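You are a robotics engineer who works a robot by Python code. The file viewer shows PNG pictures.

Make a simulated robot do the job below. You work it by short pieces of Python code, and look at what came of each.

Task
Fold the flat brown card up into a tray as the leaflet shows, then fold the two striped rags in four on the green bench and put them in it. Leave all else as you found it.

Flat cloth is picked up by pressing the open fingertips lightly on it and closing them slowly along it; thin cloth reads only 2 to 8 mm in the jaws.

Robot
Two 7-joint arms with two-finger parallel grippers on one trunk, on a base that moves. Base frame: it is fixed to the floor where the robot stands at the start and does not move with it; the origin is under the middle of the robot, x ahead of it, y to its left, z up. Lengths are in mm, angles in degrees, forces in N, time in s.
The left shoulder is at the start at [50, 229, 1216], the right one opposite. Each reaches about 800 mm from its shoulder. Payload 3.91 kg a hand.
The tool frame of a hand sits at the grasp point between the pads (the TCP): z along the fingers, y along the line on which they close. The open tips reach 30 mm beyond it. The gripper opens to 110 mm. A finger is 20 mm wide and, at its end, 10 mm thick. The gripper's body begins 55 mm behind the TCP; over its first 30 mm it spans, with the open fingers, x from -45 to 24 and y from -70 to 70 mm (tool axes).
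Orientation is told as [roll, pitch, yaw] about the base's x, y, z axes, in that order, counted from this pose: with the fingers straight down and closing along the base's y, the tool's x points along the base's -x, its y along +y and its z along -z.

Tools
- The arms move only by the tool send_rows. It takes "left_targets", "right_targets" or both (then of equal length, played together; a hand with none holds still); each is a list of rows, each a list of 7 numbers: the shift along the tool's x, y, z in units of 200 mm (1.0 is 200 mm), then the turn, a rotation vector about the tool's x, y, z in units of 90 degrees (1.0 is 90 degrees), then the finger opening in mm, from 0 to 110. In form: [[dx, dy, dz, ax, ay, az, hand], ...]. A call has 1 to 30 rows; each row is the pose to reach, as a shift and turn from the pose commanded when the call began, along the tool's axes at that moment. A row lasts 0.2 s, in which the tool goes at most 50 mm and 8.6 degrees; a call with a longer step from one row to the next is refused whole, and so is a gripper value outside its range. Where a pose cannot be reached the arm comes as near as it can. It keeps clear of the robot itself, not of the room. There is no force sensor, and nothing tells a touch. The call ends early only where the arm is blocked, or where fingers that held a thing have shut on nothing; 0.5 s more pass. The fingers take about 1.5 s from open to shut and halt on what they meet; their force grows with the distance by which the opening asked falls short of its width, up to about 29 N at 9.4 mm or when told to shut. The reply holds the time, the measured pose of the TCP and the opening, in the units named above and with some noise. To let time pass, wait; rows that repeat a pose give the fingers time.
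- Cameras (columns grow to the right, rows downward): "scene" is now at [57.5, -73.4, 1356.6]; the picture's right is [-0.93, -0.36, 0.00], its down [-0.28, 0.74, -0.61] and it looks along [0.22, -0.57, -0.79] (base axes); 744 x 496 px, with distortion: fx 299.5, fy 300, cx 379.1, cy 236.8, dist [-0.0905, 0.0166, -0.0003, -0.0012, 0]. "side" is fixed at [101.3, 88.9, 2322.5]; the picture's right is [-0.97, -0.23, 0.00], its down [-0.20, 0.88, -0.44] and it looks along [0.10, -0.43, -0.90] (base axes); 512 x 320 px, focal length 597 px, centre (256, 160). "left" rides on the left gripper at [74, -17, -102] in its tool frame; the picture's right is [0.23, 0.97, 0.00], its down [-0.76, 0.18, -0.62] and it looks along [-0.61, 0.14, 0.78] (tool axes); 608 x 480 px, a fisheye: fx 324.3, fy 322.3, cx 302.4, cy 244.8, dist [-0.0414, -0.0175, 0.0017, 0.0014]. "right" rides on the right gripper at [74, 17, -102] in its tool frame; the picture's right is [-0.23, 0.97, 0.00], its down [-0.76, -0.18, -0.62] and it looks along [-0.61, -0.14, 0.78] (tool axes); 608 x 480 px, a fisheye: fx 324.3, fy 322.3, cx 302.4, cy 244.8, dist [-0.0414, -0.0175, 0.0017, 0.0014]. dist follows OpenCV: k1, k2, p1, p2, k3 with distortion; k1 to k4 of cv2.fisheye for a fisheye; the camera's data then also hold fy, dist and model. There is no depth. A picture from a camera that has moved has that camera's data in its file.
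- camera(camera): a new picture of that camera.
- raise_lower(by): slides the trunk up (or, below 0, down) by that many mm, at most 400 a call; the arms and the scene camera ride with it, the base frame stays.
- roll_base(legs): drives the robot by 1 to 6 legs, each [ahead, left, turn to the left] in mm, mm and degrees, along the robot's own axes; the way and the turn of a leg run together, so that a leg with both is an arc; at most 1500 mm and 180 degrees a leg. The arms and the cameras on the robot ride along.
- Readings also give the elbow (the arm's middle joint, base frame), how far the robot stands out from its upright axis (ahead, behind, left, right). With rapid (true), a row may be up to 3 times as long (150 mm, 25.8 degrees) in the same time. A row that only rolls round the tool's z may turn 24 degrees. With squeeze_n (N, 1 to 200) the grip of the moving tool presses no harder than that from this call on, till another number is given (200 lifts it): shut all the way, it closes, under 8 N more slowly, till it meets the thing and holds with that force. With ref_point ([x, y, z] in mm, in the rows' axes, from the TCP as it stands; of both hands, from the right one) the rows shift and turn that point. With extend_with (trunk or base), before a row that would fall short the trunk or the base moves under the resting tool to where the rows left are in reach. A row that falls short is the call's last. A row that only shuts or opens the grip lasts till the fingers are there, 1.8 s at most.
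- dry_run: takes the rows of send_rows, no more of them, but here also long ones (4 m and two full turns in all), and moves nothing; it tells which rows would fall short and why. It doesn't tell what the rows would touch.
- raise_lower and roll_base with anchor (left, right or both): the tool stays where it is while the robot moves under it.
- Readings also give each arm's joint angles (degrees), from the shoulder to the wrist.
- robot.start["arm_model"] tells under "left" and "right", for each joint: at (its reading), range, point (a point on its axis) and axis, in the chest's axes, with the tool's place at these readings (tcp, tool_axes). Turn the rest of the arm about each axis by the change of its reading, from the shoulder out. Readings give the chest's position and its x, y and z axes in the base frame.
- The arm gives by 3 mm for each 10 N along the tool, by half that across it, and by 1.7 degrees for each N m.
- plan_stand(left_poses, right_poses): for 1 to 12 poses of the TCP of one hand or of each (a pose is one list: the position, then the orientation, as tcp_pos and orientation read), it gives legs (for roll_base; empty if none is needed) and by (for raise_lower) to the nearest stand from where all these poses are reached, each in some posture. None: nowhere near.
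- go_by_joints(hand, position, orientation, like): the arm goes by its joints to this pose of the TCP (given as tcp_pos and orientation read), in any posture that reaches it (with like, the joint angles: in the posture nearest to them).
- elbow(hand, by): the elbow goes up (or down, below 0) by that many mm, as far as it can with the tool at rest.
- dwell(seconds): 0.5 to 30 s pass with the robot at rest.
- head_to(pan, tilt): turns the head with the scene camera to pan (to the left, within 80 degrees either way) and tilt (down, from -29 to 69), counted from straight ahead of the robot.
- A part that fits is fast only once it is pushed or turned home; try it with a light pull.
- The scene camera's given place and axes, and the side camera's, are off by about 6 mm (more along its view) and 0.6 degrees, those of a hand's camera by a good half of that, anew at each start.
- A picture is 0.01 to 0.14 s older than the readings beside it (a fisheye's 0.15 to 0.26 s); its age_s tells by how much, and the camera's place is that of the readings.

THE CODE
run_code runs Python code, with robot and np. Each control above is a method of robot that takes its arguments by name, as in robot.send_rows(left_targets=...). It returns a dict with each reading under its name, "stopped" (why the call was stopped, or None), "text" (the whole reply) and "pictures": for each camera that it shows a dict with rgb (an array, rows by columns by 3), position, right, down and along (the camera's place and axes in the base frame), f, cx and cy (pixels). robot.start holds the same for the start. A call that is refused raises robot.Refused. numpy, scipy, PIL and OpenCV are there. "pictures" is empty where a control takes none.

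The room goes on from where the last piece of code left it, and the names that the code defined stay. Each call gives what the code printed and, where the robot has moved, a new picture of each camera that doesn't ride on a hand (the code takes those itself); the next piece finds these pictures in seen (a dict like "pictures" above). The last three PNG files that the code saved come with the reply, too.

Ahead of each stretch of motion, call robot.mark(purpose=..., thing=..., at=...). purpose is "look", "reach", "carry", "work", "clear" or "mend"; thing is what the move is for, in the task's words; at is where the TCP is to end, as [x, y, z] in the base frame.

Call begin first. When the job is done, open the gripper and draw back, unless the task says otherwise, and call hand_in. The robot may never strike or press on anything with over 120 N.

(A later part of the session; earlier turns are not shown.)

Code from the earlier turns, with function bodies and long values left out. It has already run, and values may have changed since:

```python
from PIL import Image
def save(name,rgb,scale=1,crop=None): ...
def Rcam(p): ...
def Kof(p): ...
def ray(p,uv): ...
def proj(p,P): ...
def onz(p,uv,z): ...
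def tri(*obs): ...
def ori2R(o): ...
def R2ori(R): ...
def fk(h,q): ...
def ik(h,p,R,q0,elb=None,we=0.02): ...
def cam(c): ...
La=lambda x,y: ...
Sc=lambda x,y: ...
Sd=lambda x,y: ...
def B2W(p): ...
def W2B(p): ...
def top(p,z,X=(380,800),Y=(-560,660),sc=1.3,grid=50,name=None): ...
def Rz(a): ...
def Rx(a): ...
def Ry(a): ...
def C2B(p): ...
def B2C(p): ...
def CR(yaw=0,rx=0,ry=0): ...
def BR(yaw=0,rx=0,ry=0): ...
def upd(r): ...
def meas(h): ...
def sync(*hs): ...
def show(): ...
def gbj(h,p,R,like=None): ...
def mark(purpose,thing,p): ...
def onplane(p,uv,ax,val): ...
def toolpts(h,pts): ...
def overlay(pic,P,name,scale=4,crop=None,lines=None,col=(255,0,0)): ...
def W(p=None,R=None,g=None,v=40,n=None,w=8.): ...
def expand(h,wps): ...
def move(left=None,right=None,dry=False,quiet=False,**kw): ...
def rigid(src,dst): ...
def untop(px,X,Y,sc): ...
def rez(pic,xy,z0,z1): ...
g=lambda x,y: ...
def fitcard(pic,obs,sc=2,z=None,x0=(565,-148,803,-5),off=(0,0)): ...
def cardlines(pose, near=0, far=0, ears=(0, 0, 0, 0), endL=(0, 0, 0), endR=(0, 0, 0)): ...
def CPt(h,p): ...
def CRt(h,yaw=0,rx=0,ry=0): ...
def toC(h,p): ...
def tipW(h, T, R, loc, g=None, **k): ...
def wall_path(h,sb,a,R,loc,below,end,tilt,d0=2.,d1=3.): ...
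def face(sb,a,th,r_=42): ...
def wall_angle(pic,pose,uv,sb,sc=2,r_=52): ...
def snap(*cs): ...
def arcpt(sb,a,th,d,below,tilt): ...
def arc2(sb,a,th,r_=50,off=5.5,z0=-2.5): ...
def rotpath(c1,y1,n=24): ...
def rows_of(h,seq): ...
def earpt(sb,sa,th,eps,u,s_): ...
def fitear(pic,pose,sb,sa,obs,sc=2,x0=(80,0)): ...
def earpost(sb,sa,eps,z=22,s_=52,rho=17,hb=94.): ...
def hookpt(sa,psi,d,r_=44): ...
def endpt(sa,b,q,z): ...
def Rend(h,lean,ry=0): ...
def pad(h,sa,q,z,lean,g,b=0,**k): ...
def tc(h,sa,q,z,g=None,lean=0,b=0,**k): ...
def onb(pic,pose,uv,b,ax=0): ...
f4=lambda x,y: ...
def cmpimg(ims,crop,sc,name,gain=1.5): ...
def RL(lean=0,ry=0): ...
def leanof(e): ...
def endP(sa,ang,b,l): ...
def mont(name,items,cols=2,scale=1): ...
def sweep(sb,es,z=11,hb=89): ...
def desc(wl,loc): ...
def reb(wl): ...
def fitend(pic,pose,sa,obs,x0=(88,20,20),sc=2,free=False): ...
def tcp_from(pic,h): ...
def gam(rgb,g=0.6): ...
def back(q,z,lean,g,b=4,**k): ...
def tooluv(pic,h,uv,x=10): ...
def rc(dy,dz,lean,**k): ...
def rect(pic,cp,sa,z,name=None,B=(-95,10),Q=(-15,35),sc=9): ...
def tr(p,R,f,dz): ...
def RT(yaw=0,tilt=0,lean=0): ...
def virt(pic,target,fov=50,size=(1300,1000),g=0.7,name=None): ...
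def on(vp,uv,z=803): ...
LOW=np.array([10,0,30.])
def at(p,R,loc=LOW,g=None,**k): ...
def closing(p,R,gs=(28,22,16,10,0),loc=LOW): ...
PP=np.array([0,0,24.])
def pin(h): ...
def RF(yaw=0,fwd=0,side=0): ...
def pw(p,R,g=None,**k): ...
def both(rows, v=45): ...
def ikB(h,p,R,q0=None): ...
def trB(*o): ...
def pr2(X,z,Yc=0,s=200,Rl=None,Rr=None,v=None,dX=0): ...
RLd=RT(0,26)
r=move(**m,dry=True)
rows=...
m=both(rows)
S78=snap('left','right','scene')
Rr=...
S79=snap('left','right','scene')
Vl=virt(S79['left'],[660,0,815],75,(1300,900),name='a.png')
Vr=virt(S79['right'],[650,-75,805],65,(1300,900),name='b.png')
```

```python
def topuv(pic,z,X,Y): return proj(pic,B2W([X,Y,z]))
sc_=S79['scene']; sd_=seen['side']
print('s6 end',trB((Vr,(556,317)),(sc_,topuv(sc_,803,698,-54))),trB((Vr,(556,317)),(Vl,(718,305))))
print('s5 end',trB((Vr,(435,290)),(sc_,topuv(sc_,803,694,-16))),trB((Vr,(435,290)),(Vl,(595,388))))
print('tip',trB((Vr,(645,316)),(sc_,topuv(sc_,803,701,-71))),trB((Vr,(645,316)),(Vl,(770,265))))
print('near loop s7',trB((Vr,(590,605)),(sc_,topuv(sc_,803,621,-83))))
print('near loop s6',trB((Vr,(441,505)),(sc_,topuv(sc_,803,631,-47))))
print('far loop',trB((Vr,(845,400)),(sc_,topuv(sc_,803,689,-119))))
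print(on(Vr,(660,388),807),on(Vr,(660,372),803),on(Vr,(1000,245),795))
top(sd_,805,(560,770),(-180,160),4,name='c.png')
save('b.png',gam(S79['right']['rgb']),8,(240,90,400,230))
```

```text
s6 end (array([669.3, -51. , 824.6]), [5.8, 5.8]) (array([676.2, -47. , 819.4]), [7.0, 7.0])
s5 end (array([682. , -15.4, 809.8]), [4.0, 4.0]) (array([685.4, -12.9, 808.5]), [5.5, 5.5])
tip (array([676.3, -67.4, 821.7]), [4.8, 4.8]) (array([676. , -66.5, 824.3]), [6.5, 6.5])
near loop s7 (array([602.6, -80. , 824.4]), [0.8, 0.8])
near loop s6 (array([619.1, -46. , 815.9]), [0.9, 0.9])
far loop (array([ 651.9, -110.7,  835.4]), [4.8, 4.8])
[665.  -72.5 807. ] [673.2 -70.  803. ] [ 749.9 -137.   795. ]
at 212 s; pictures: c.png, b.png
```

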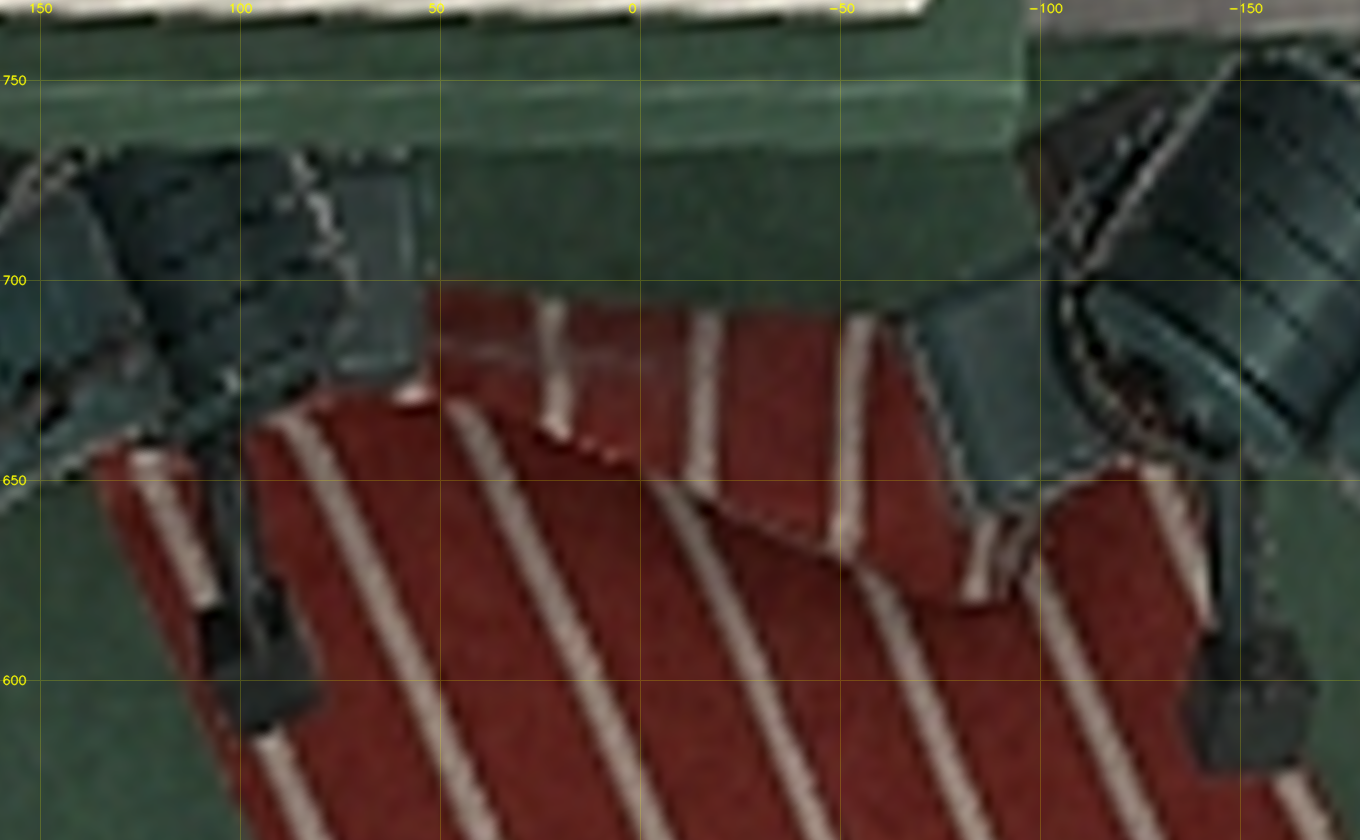

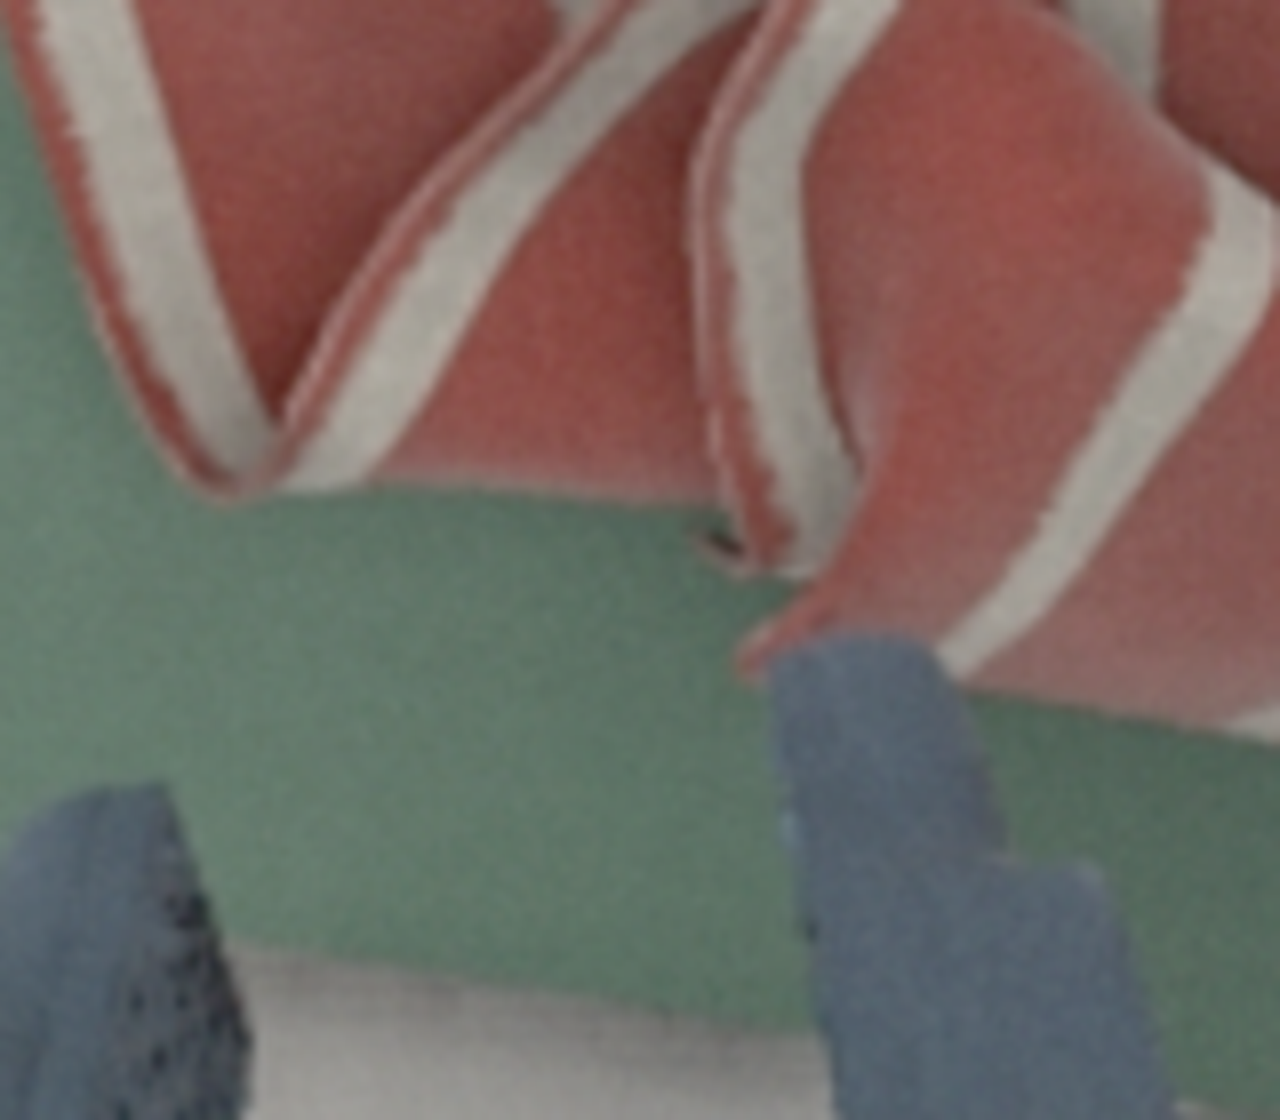

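```python
S80=snap('left','right','scene','side')
show()
a=top(S80['scene'],803,(380,780),(-300,300),2.2); 
Image.fromarray(gam(a,0.7)).save('a.png')
Vr=virt(S80['right'],(640,-30,810),80,(1300,1000),name='b.png')
Vl=virt(S80['left'],(640,30,810),90,(1300,1000),name='c.png')
```

```text
l B [675.  120.4 851.5] err [-0.5  0.4 -0.1] rot [-0.1 -0.   0.1] ori [ -0.1 -26.    0.1] g 2.6 elb [ 399.  326. 1128.] q [  76.   21. -102.   70.   59.  -55.   62.]
r B [631.1 -93.7 893.9] err [ 0.1 -0.4 -0.3] rot [ 0.2  0.2 -0.2] ori [ -6.8 -21.   26.6] g 34.1 elb [ 369. -335. 1059.] q [ 59.  24. -69.  84.  46. -79.  30.]
t 212.1 stopped None chest [  63.8    0.7 1201.1]
at 212 s; pictures: a.png, b.png, c.png
```

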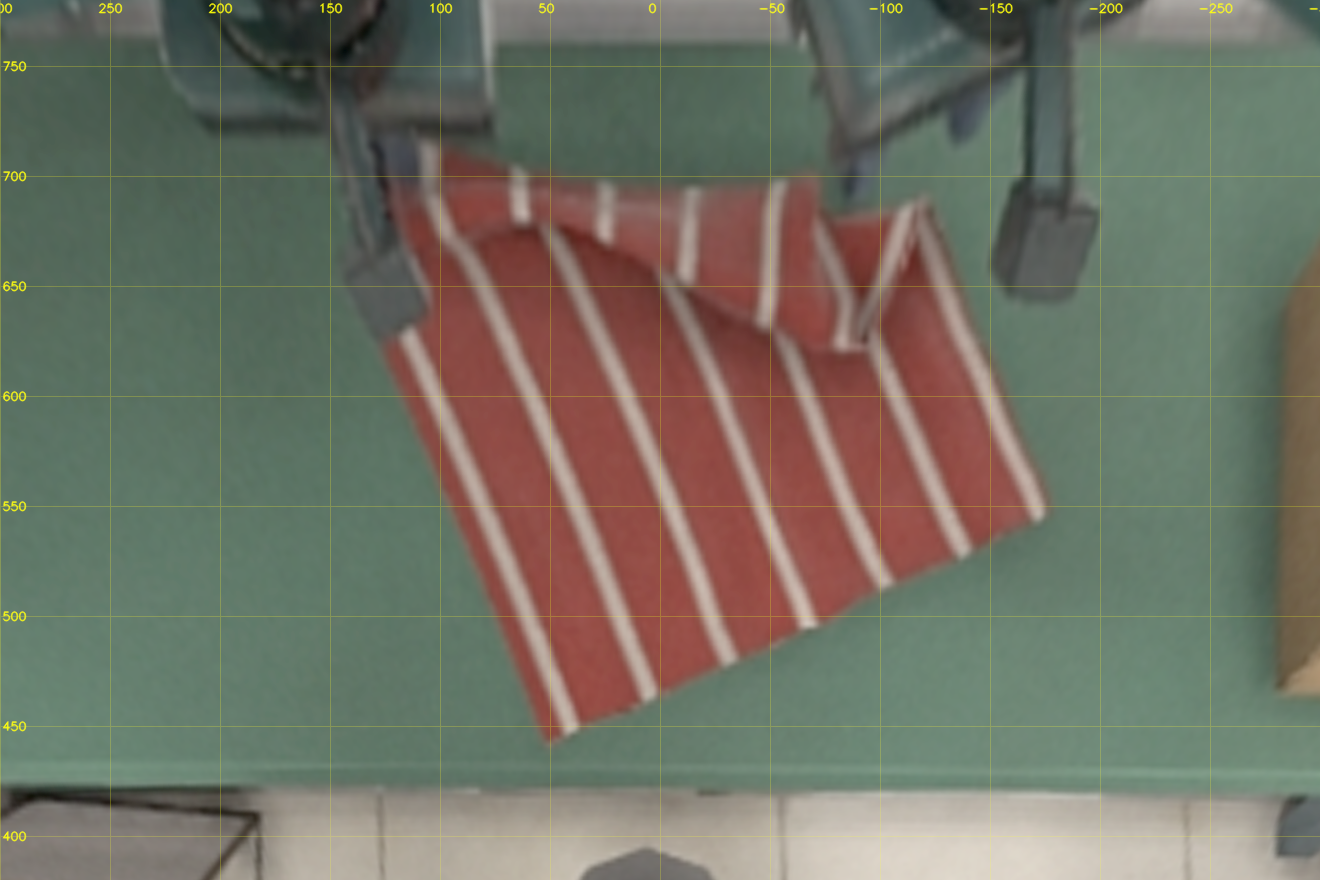

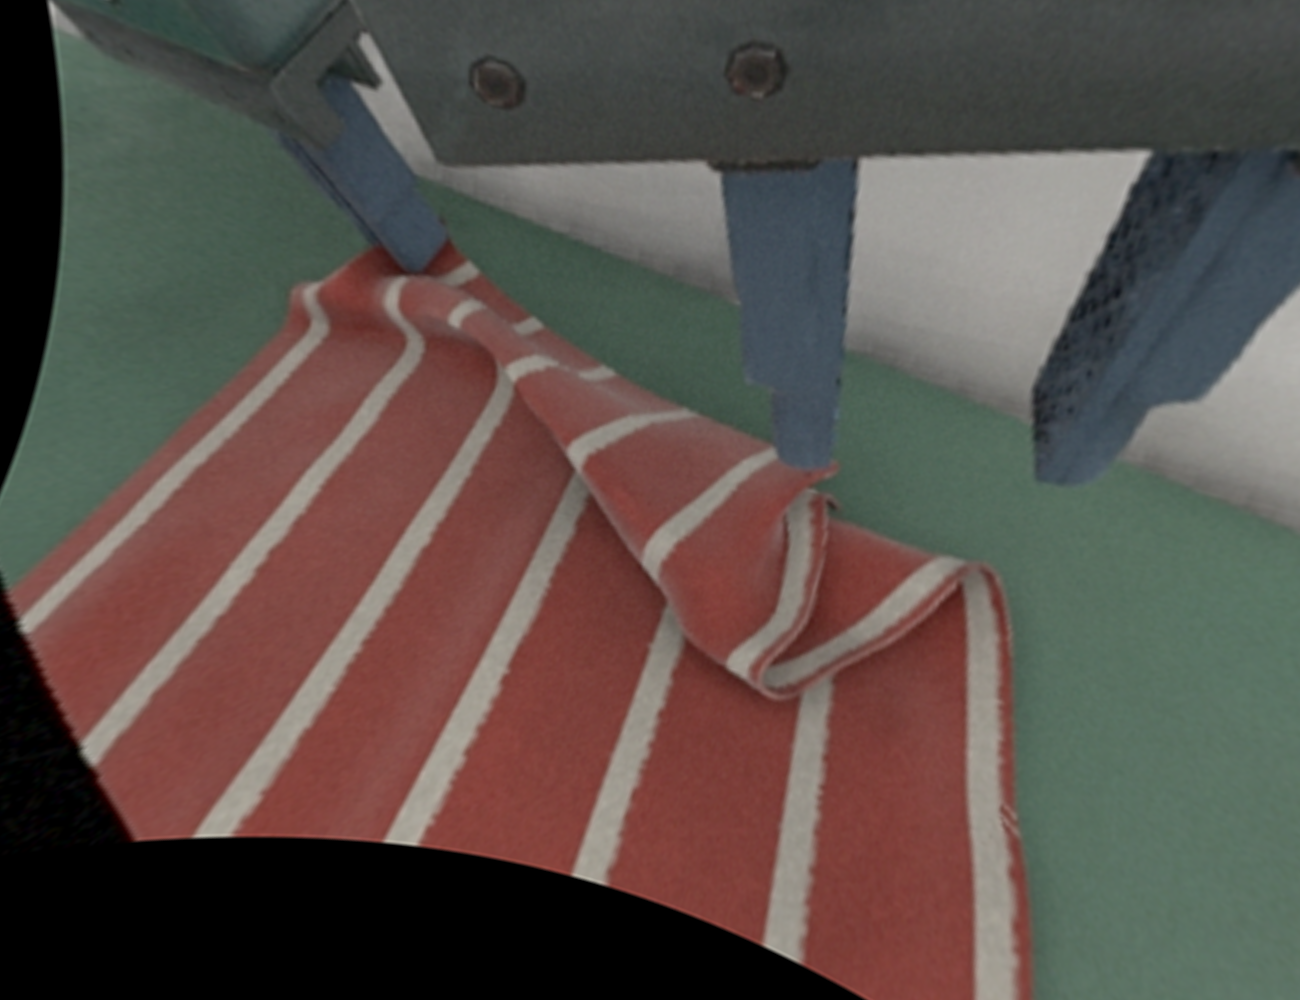

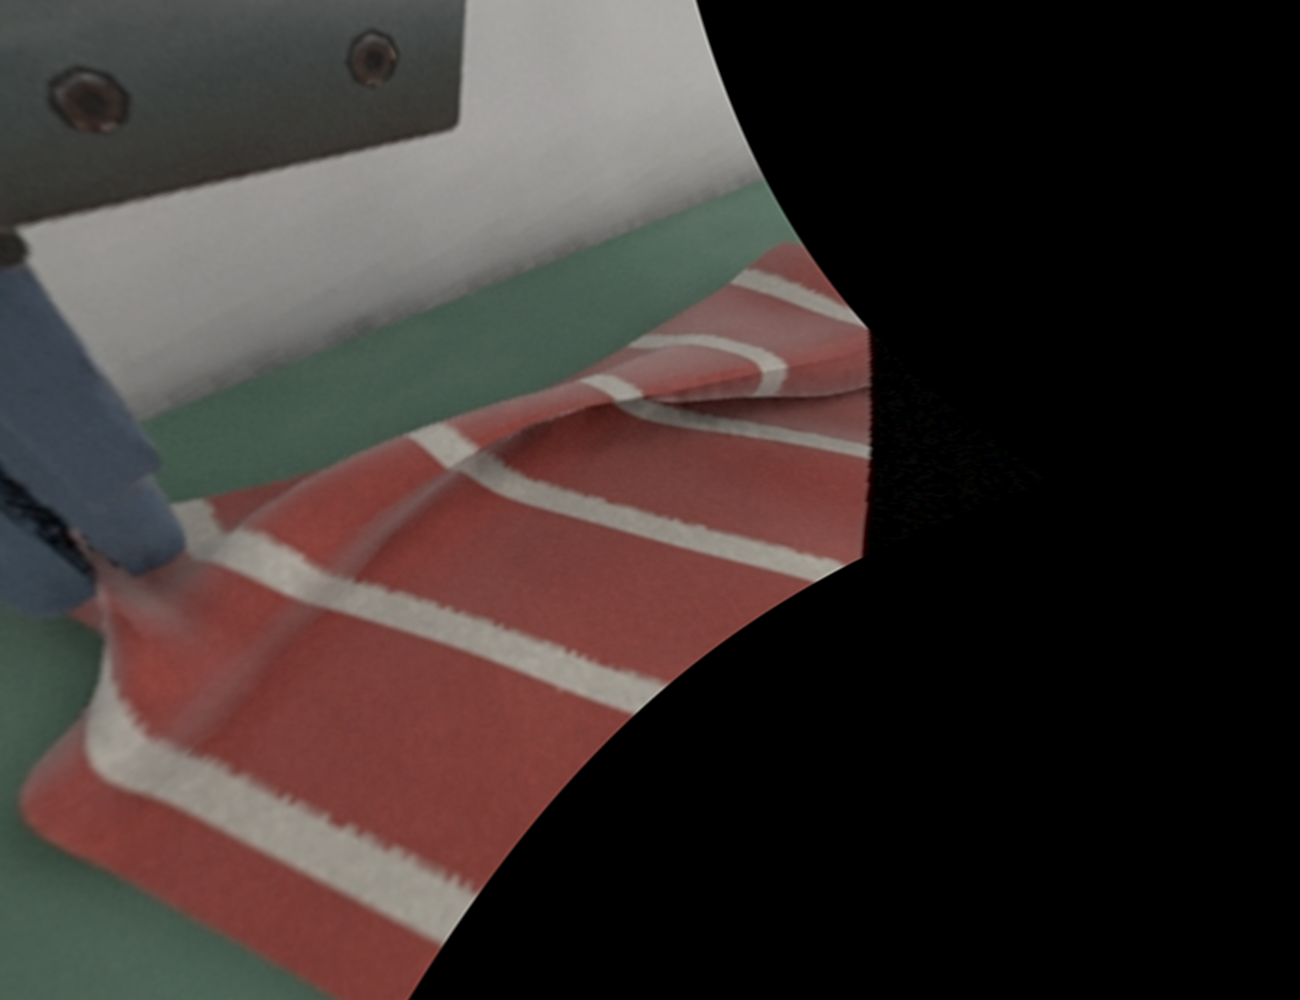

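```python
Rq=RF(7,24,0)
mark('reach','red striped rag, far-right corner',np.array([645,-64,804.])-Rq@LOW)
move(right=[at([638,-66,832],Rq,g=42,v=25),W(n=1)])
S81=snap('left','right','scene')
Vr=virt(S81['right'],(650,-64,812),55,(1300,1000),name='b.png')
Vl=virt(S81['left'],(650,-44,812),45,(1300,1000),name='c.png')
```

```text
l B [674.9 120.2 851.6] err [-0.5  0.2  0. ] rot [-0.1 -0.   0.1] ori [ -0.1 -26.    0.1] g 2.6 elb [ 399.  326. 1128.] q [  76.   21. -102.   70.   59.  -55.   62.]
r B [635.1 -66.  863.1] err [ 0.2 -1.2 -0.3] rot [-0.   0.1 -0.2] ori [ -3.1 -23.7   7.5] g 42.1 elb [ 368. -299. 1036.] q [ 56.  17. -68.  78.  36. -78.  49.]
t 213.2 stopped None chest [  63.6    0.5 1201.1]
at 213 s; pictures: scene, side, b.png, c.png
```

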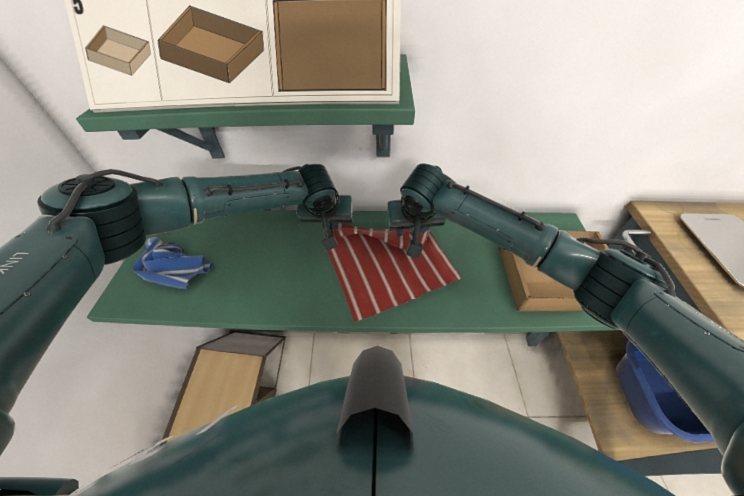

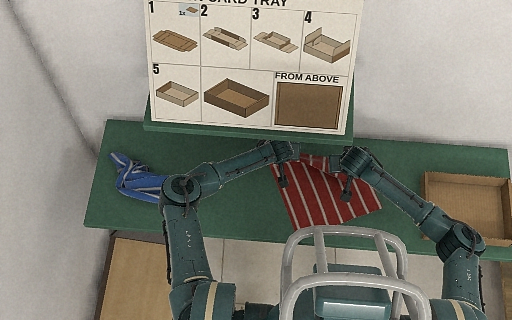

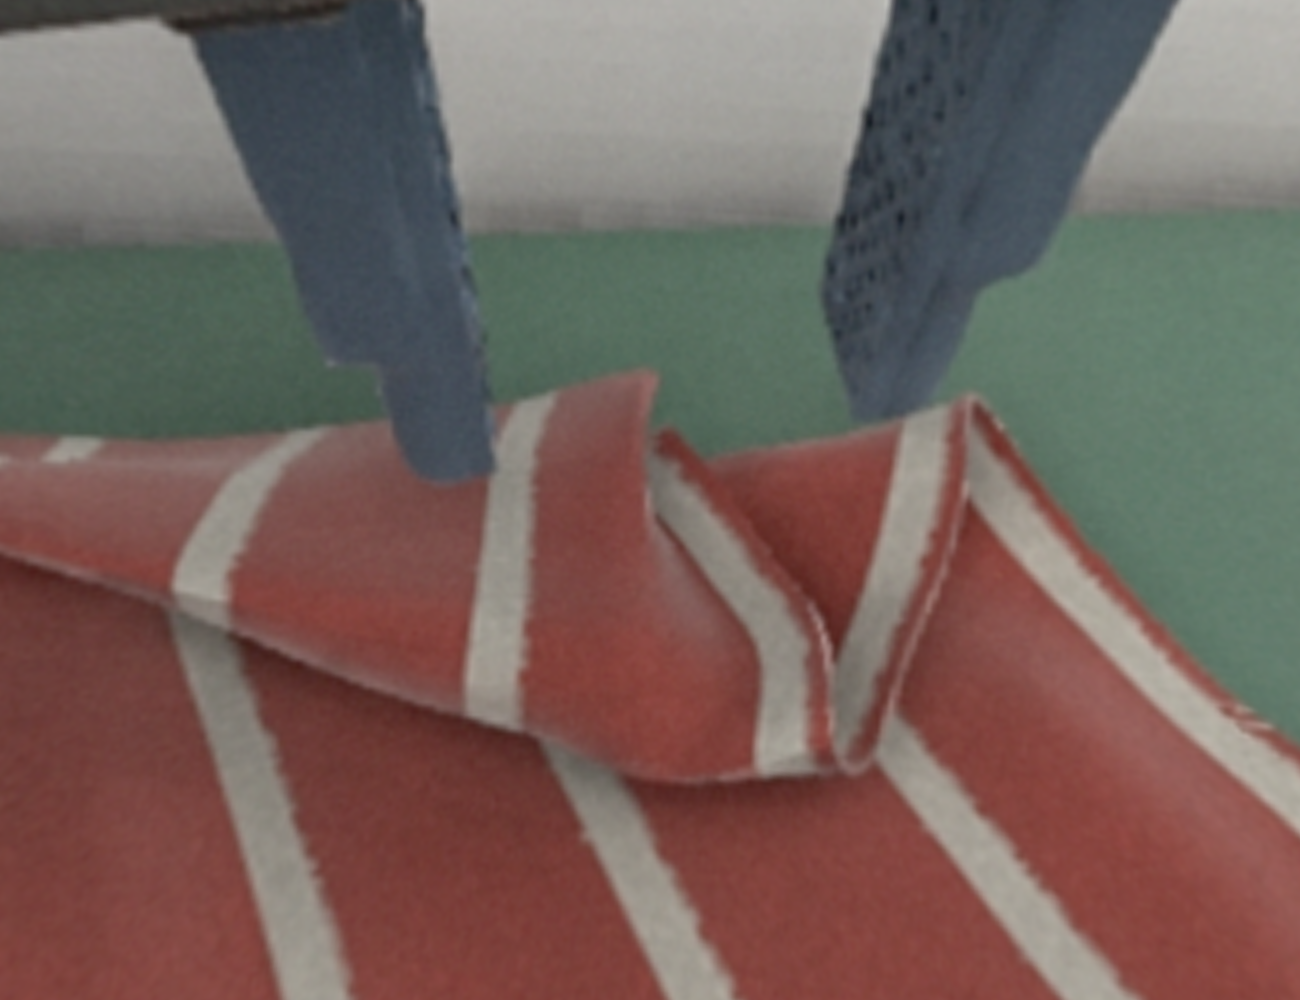

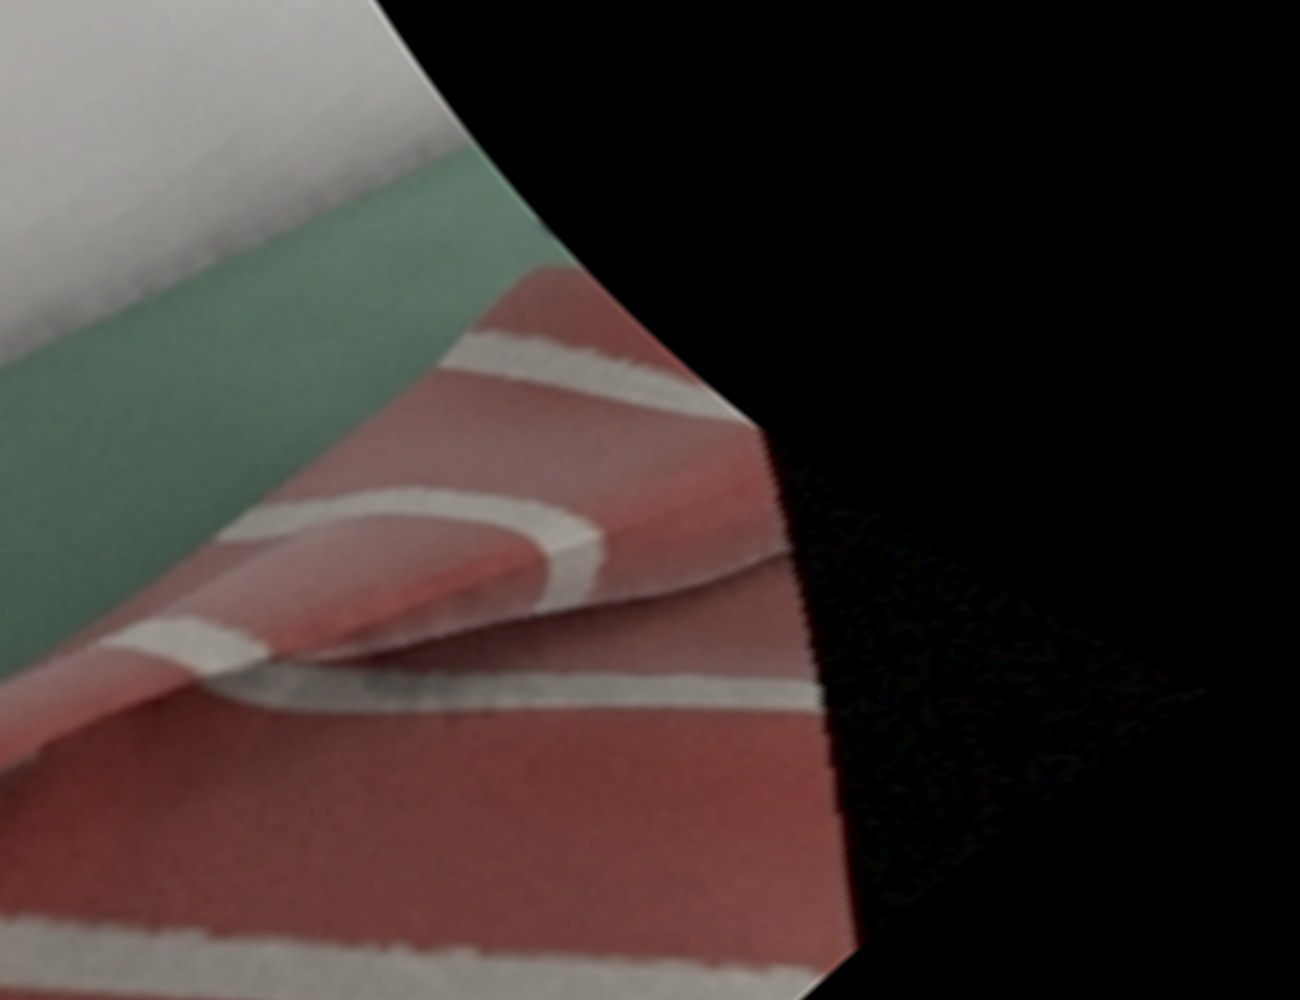

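```python
V0=virt(S80['right'],(650,-70,812),45,(1300,1000),name='a.png')
for nm,uv in dict(tip=(655,373),corner=(670,430),s6=(535,398),lowfold=(975,398),near=(852,770)).items():
    print(nm,on(Vr,uv,800),on(Vr,uv,810),on(Vr,uv,820))
print(W2B(S81['right']['position']),W2B(S80['right']['position']))
```

```text
tip [695.2 -67.4 800. ] [681.5 -66.6 810. ] [667.8 -65.7 820. ]
corner [679.8 -68.9 800. ] [667.4 -67.9 810. ] [654.9 -67.  820. ]
s6 [689.4 -47.4 800. ] [676.2 -48.1 810. ] [663.  -48.9 820. ]
lowfold [ 685.3 -119.4  800. ] [ 672.4 -114.4  810. ] [ 659.5 -109.4  820. ]
near [613.5 -86.2 800. ] [606.4 -83.9 810. ] [599.3 -81.5 820. ]
[525.1 -56.9 924.4] [ 525.1 -114.   958.8]
at 213 s; pictures: a.png
```

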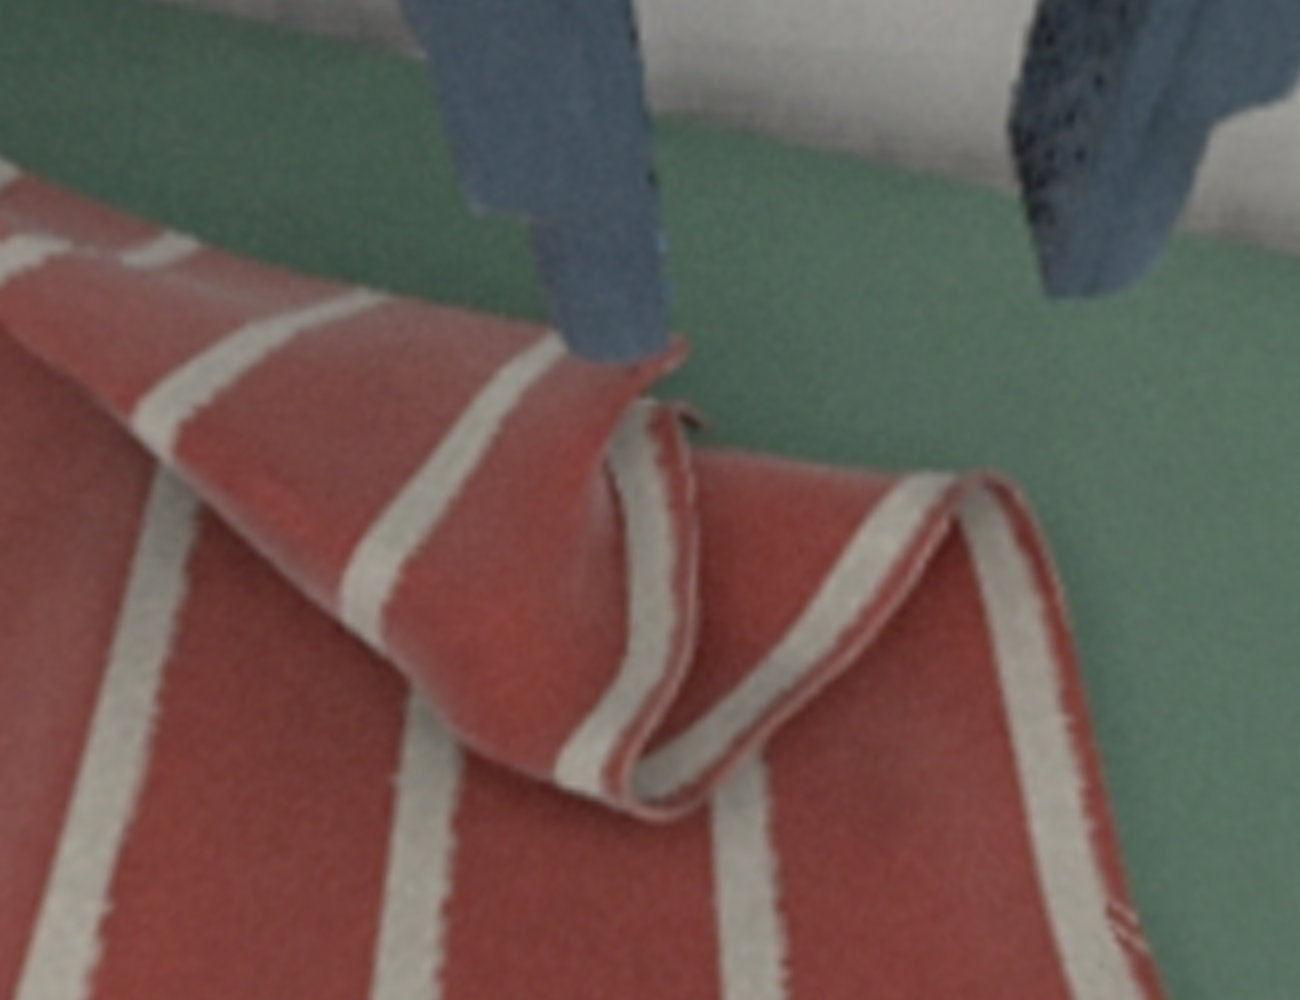

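```python
for nm,(u0,u1) in dict(tip=((686,342),(655,373)),corner=((706,422),(670,430)),s5=((375,293),(312,430)),lowfold=((985,475),(975,398)),near=((655,818),(852,770)),s7near=((575,780),(785,772)),s6near=((360,625),(495,718)),edge=((695,600),(820,625))).items():
    print(nm,trB((V0,u0),(Vr,u1)))
```

```text
tip (array([676.3, -66. , 814.3]), [0.5, 0.5])
corner (array([676.1, -69. , 802. ]), [0.8, 0.8])
s5 (array([690.7,  -9.6, 795. ]), [0.9, 0.9])
lowfold (array([ 660.1, -109.4,  819.9]), [0.3, 0.3])
near (array([609.9, -84.7, 806. ]), [0.6, 0.6])
s7near (array([608. , -76.1, 810.4]), [1.5, 1.5])
s6near (array([621.2, -43.1, 806.5]), [2.1, 2.1])
edge (array([629.8, -82.4, 814.1]), [4.2, 4.2])
at 213 s; pictures: none, as the robot has not moved
```

```python
Rq=RF(5,24,0); p=np.array([649,-64,803.5])
mark('reach','red striped rag, far-right corner',p-Rq@LOW)
move(right=[at([648,-64,816],Rq,g=37,v=15),at(p,Rq,g=37,v=8)]+[at(p+[0,0,0.1*i],Rq,g=g) for i,g in enumerate((31,25,19,13,7,0))]+[W(n=2)])
S82=snap('left','right')
Vr=virt(S82['right'],(650,-64,808),55,(1300,1000),name='b.png')
Vl=virt(S82['left'],(650,-44,812),45,(1300,1000),name='c.png')
```

```text
l B [674.6 119.4 851.4] err [-0.9 -0.6 -0.2] rot [-0.3 -0.  -0. ] ori [ -0.3 -26.    0.1] g 2.6 elb [ 399.  326. 1128.] q [  76.   21. -102.   70.   59.  -55.   62.]
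r B [646.3 -63.3 835.2] err [ 0.4 -0.2 -0.3] rot [-0.1  0.1  0.2] ori [ -2.3 -23.8   5.7] g 3.1 elb [ 369. -286. 1032.] q [ 55.  15. -70.  71.  36. -73.  49.]
t 221.9 stopped None chest [  63.6    0.6 1200.9]
at 222 s; pictures: scene, side, b.png, c.png
```

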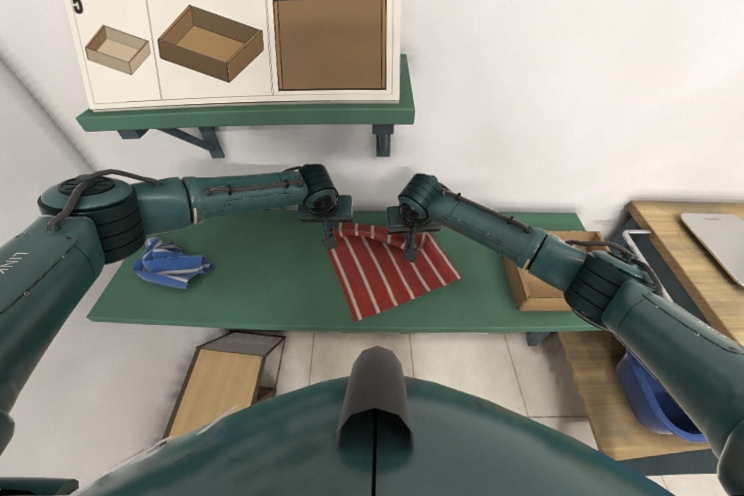

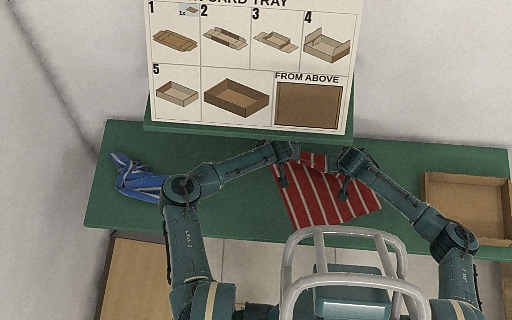

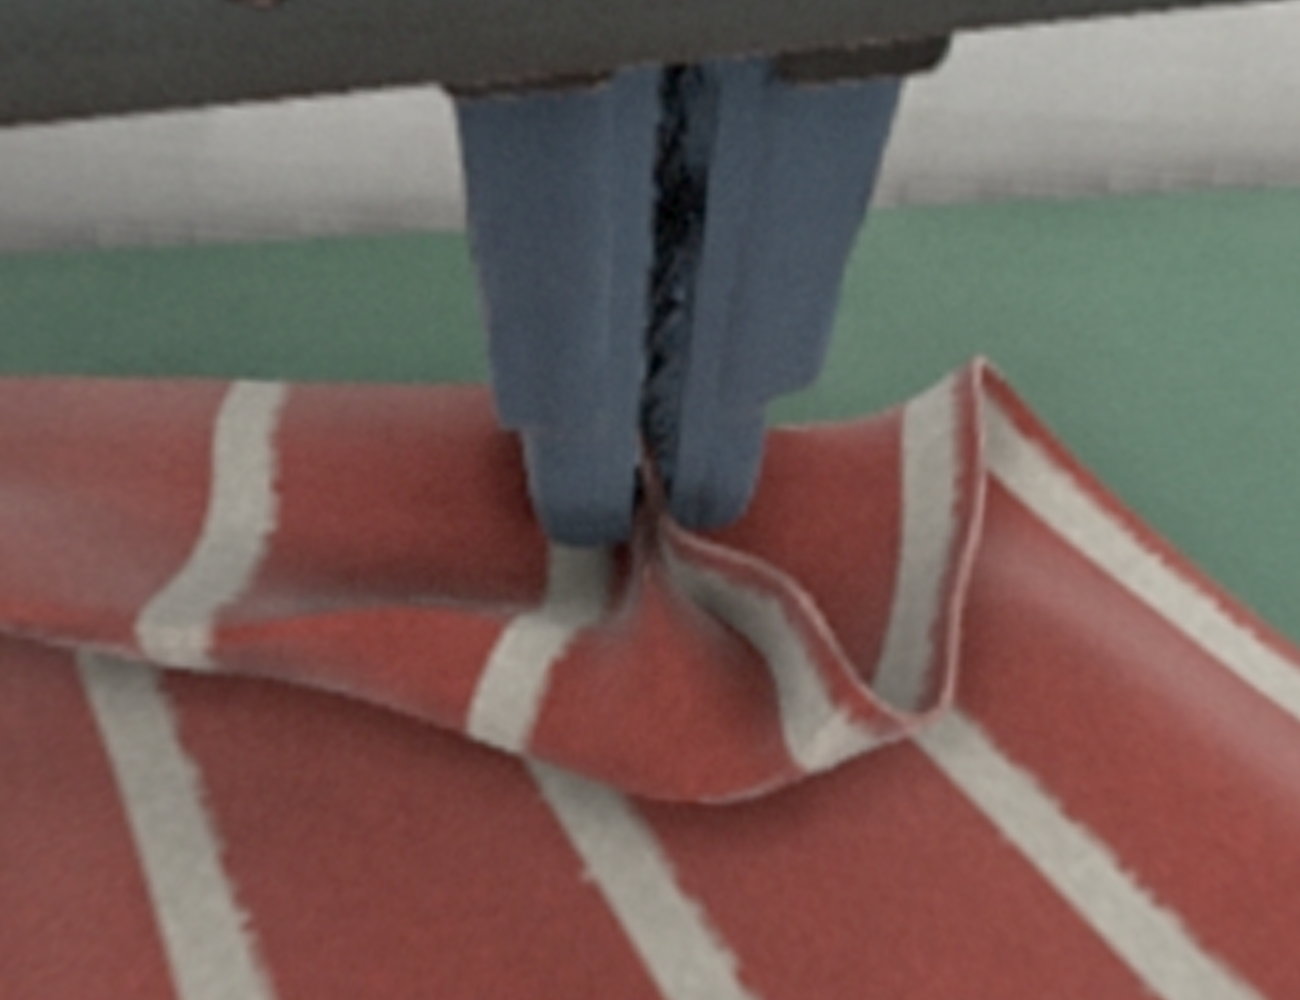

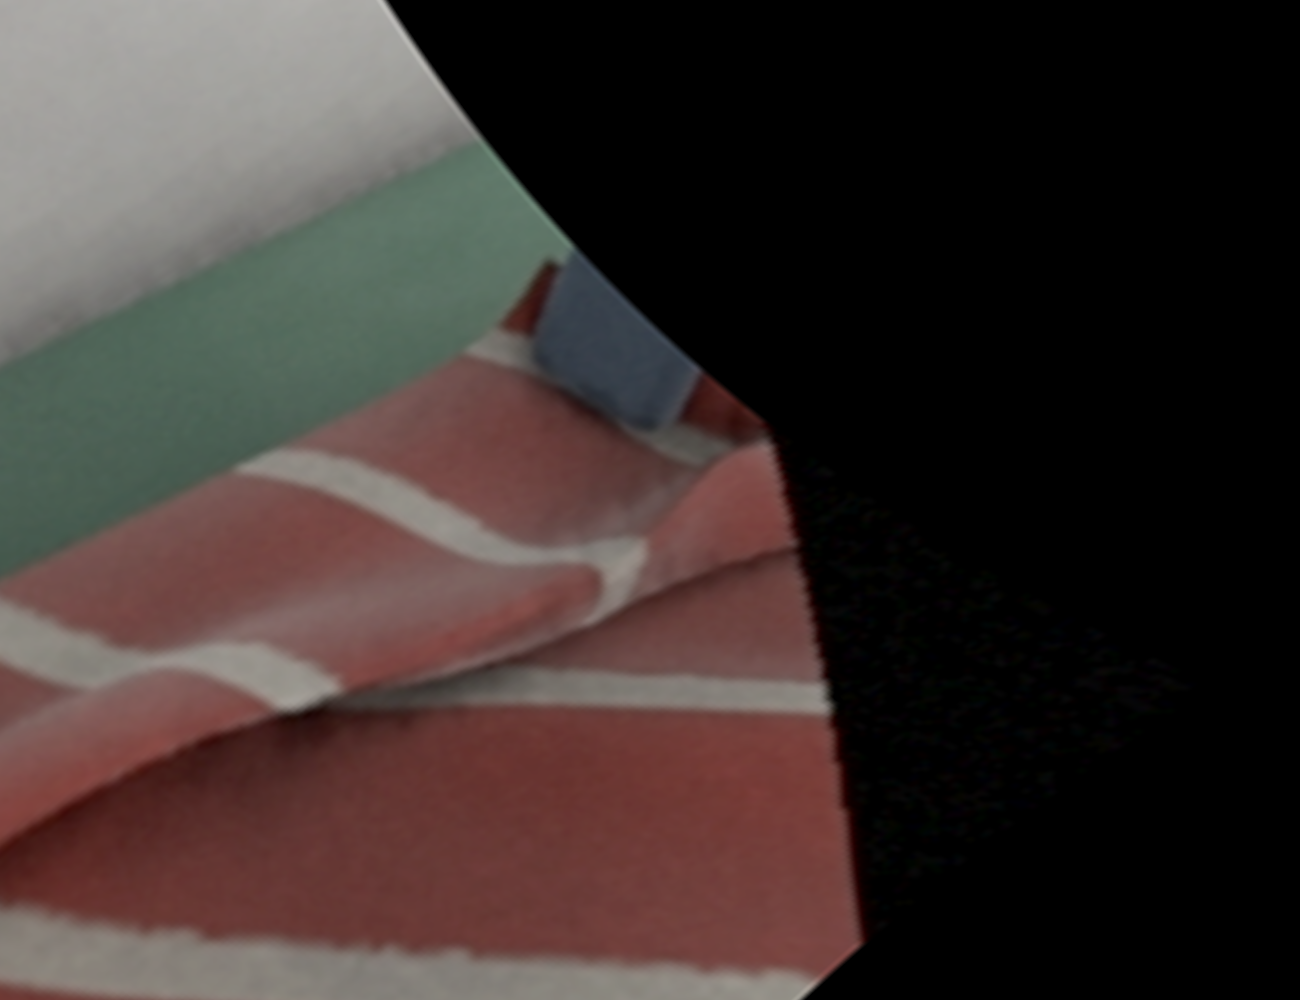

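```python
def mkC(o,ang):
    u=np.array([np.cos(np.radians(ang)),np.sin(np.radians(ang)),0]); v=np.array([-u[1],u[0],0])
    def C(h,a,b,z):
        off=np.array([0,0,805.]) if h=='l' else np.array([-4,4,799.])
        return np.array([o[0],o[1],0.])+a*u+b*v+off+[0,0,z]
    return C
C=mkC((495,-63),24)
rows=[(C('l',222,91,55),RT(6,29),C('r',156,-74,45),RT(9,27),35),
      (C('l',175,92,85),RT(14,34),C('r',150,-85,80),RT(15,32),40),
      (C('l',125,92,95),RT(20,38),C('r',122,-87,92),RT(20,37),40),
      (C('l',80,92,78),RT(24,42),C('r',82,-87,76),RT(24,41),40)]
for r in rows: print(r[0].round(),r[2].round(),np.linalg.norm(r[0]-r[2]-[0,0,6]).round(), (r[0]-r[1][:,2]*214).round())
print(np.linalg.norm((pin('left')-pin('right'))[:2]))
m=both(rows+[(C('l',25,92,22),RT(24,46),C('r',28,-87,22),RT(24,45),30)])
move(**m,dry=True)
for r in rows[-1:]+[(C('l',25,92,22),RT(24,46))]:
    q,e,pts=ikB('left',r[0]-r[1]@PP,r[1]); print(q.round(),e,pts.round())
```

```text
[661. 110. 860.] [664. -63. 844.] 174.0 [ 558.  100. 1047.]
[617.  92. 890.] [663. -76. 879.] 174.0 [ 501.   63. 1067.]
[572.  72. 900.] [638. -89. 891.] 174.0 [ 448.   27. 1069.]
[531.  54. 883.] [ 601. -105.  875.] 174.0 [ 400.   -5. 1042.]
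184.9258444043472
11 rows; every row is in reach
[  73.   14. -103.  105.   33.  -99.  119.] 0.0006692710305398016 [[ 113.  165. 1201.]
 [ 112.  230. 1201.]
 [ 199.  253. 1175.]
 [ 403.  289. 1109.]
 [ 415.  195. 1083.]
 [ 400.   -5. 1042.]
 [ 433.   10. 1001.]]
[  63.    8. -108.  102.   21. -105.  126.] 0.0007103768054978982 [[ 113.  165. 1201.]
 [ 112.  230. 1201.]
 [ 194.  243. 1159.]
 [ 384.  256. 1053.]
 [ 382.  163. 1021.]
 [ 340.  -31.  976.]
 [ 376.  -15.  937.]]
at 222 s; pictures: scene, side
```

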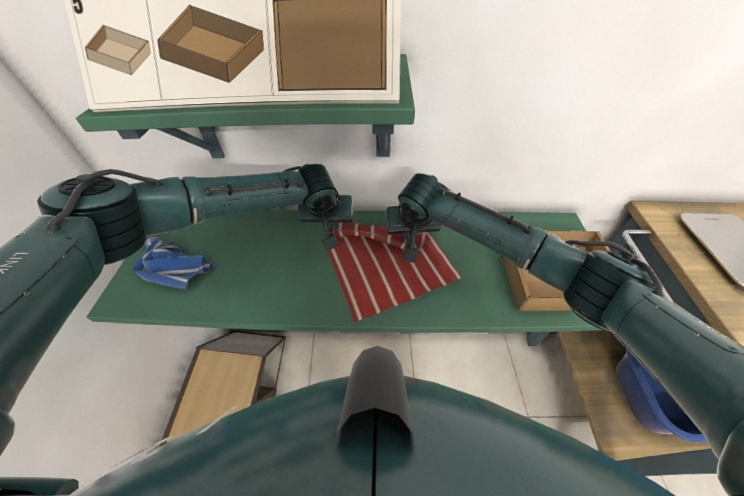

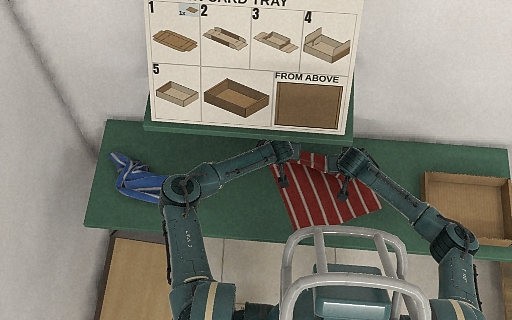

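```python
rows=[(C('l',222,91,55),RT(6,29),C('r',156,-80,45),RT(9,27),30),
      (C('l',175,92,82),RT(13,34),C('r',150,-90,78),RT(15,32),35),
      (C('l',125,92,92),RT(18,38),C('r',122,-92,90),RT(20,37),35),
      (C('l',80,92,76),RT(21,41),C('r',82,-92,74),RT(24,41),35),
      (C('l',50,92,52),RT(22,43),C('r',54,-92,50),RT(24,43),30)]
m=both(rows)
mark('work','red striped rag, first fold',C('l',25,92,22)-RT(24,46)@PP)
move(left=m['left']+[W(n=1)],right=m['right']+[W(n=1)])
S83=snap('left','right','scene','side')
a=top(S83['scene'],803,(380,780),(-300,300),2.2); Image.fromarray(gam(a,0.7)).save('a.png')
mont('b.png',[gam(S83['left']['rgb'],.7),gam(S83['right']['rgb'],.7)],2,1.4)
```

```text
l B [487.5  35.5 874.6] err [-0.6  0.3  0. ] rot [0.3 0.1 0.1] ori [  0.4 -43.   21.8] g 2.6 elb [ 405.  271. 1103.] q [  73.   11. -109.  106.   31.  -99.  125.]
r B [ 562.6 -128.7  866.7] err [-0.2 -0.9  0.1] rot [-0.1 -0.  -0.1] ori [ -0.1 -43.   24. ] g 3.1 elb [ 277. -430. 1029.] q [ 41.  44. -68. 109.  25. -54.  45.]
t 224.4 stopped None chest [  63.9    0.8 1200.9]
at 225 s; pictures: scene, side, a.png, b.png
```

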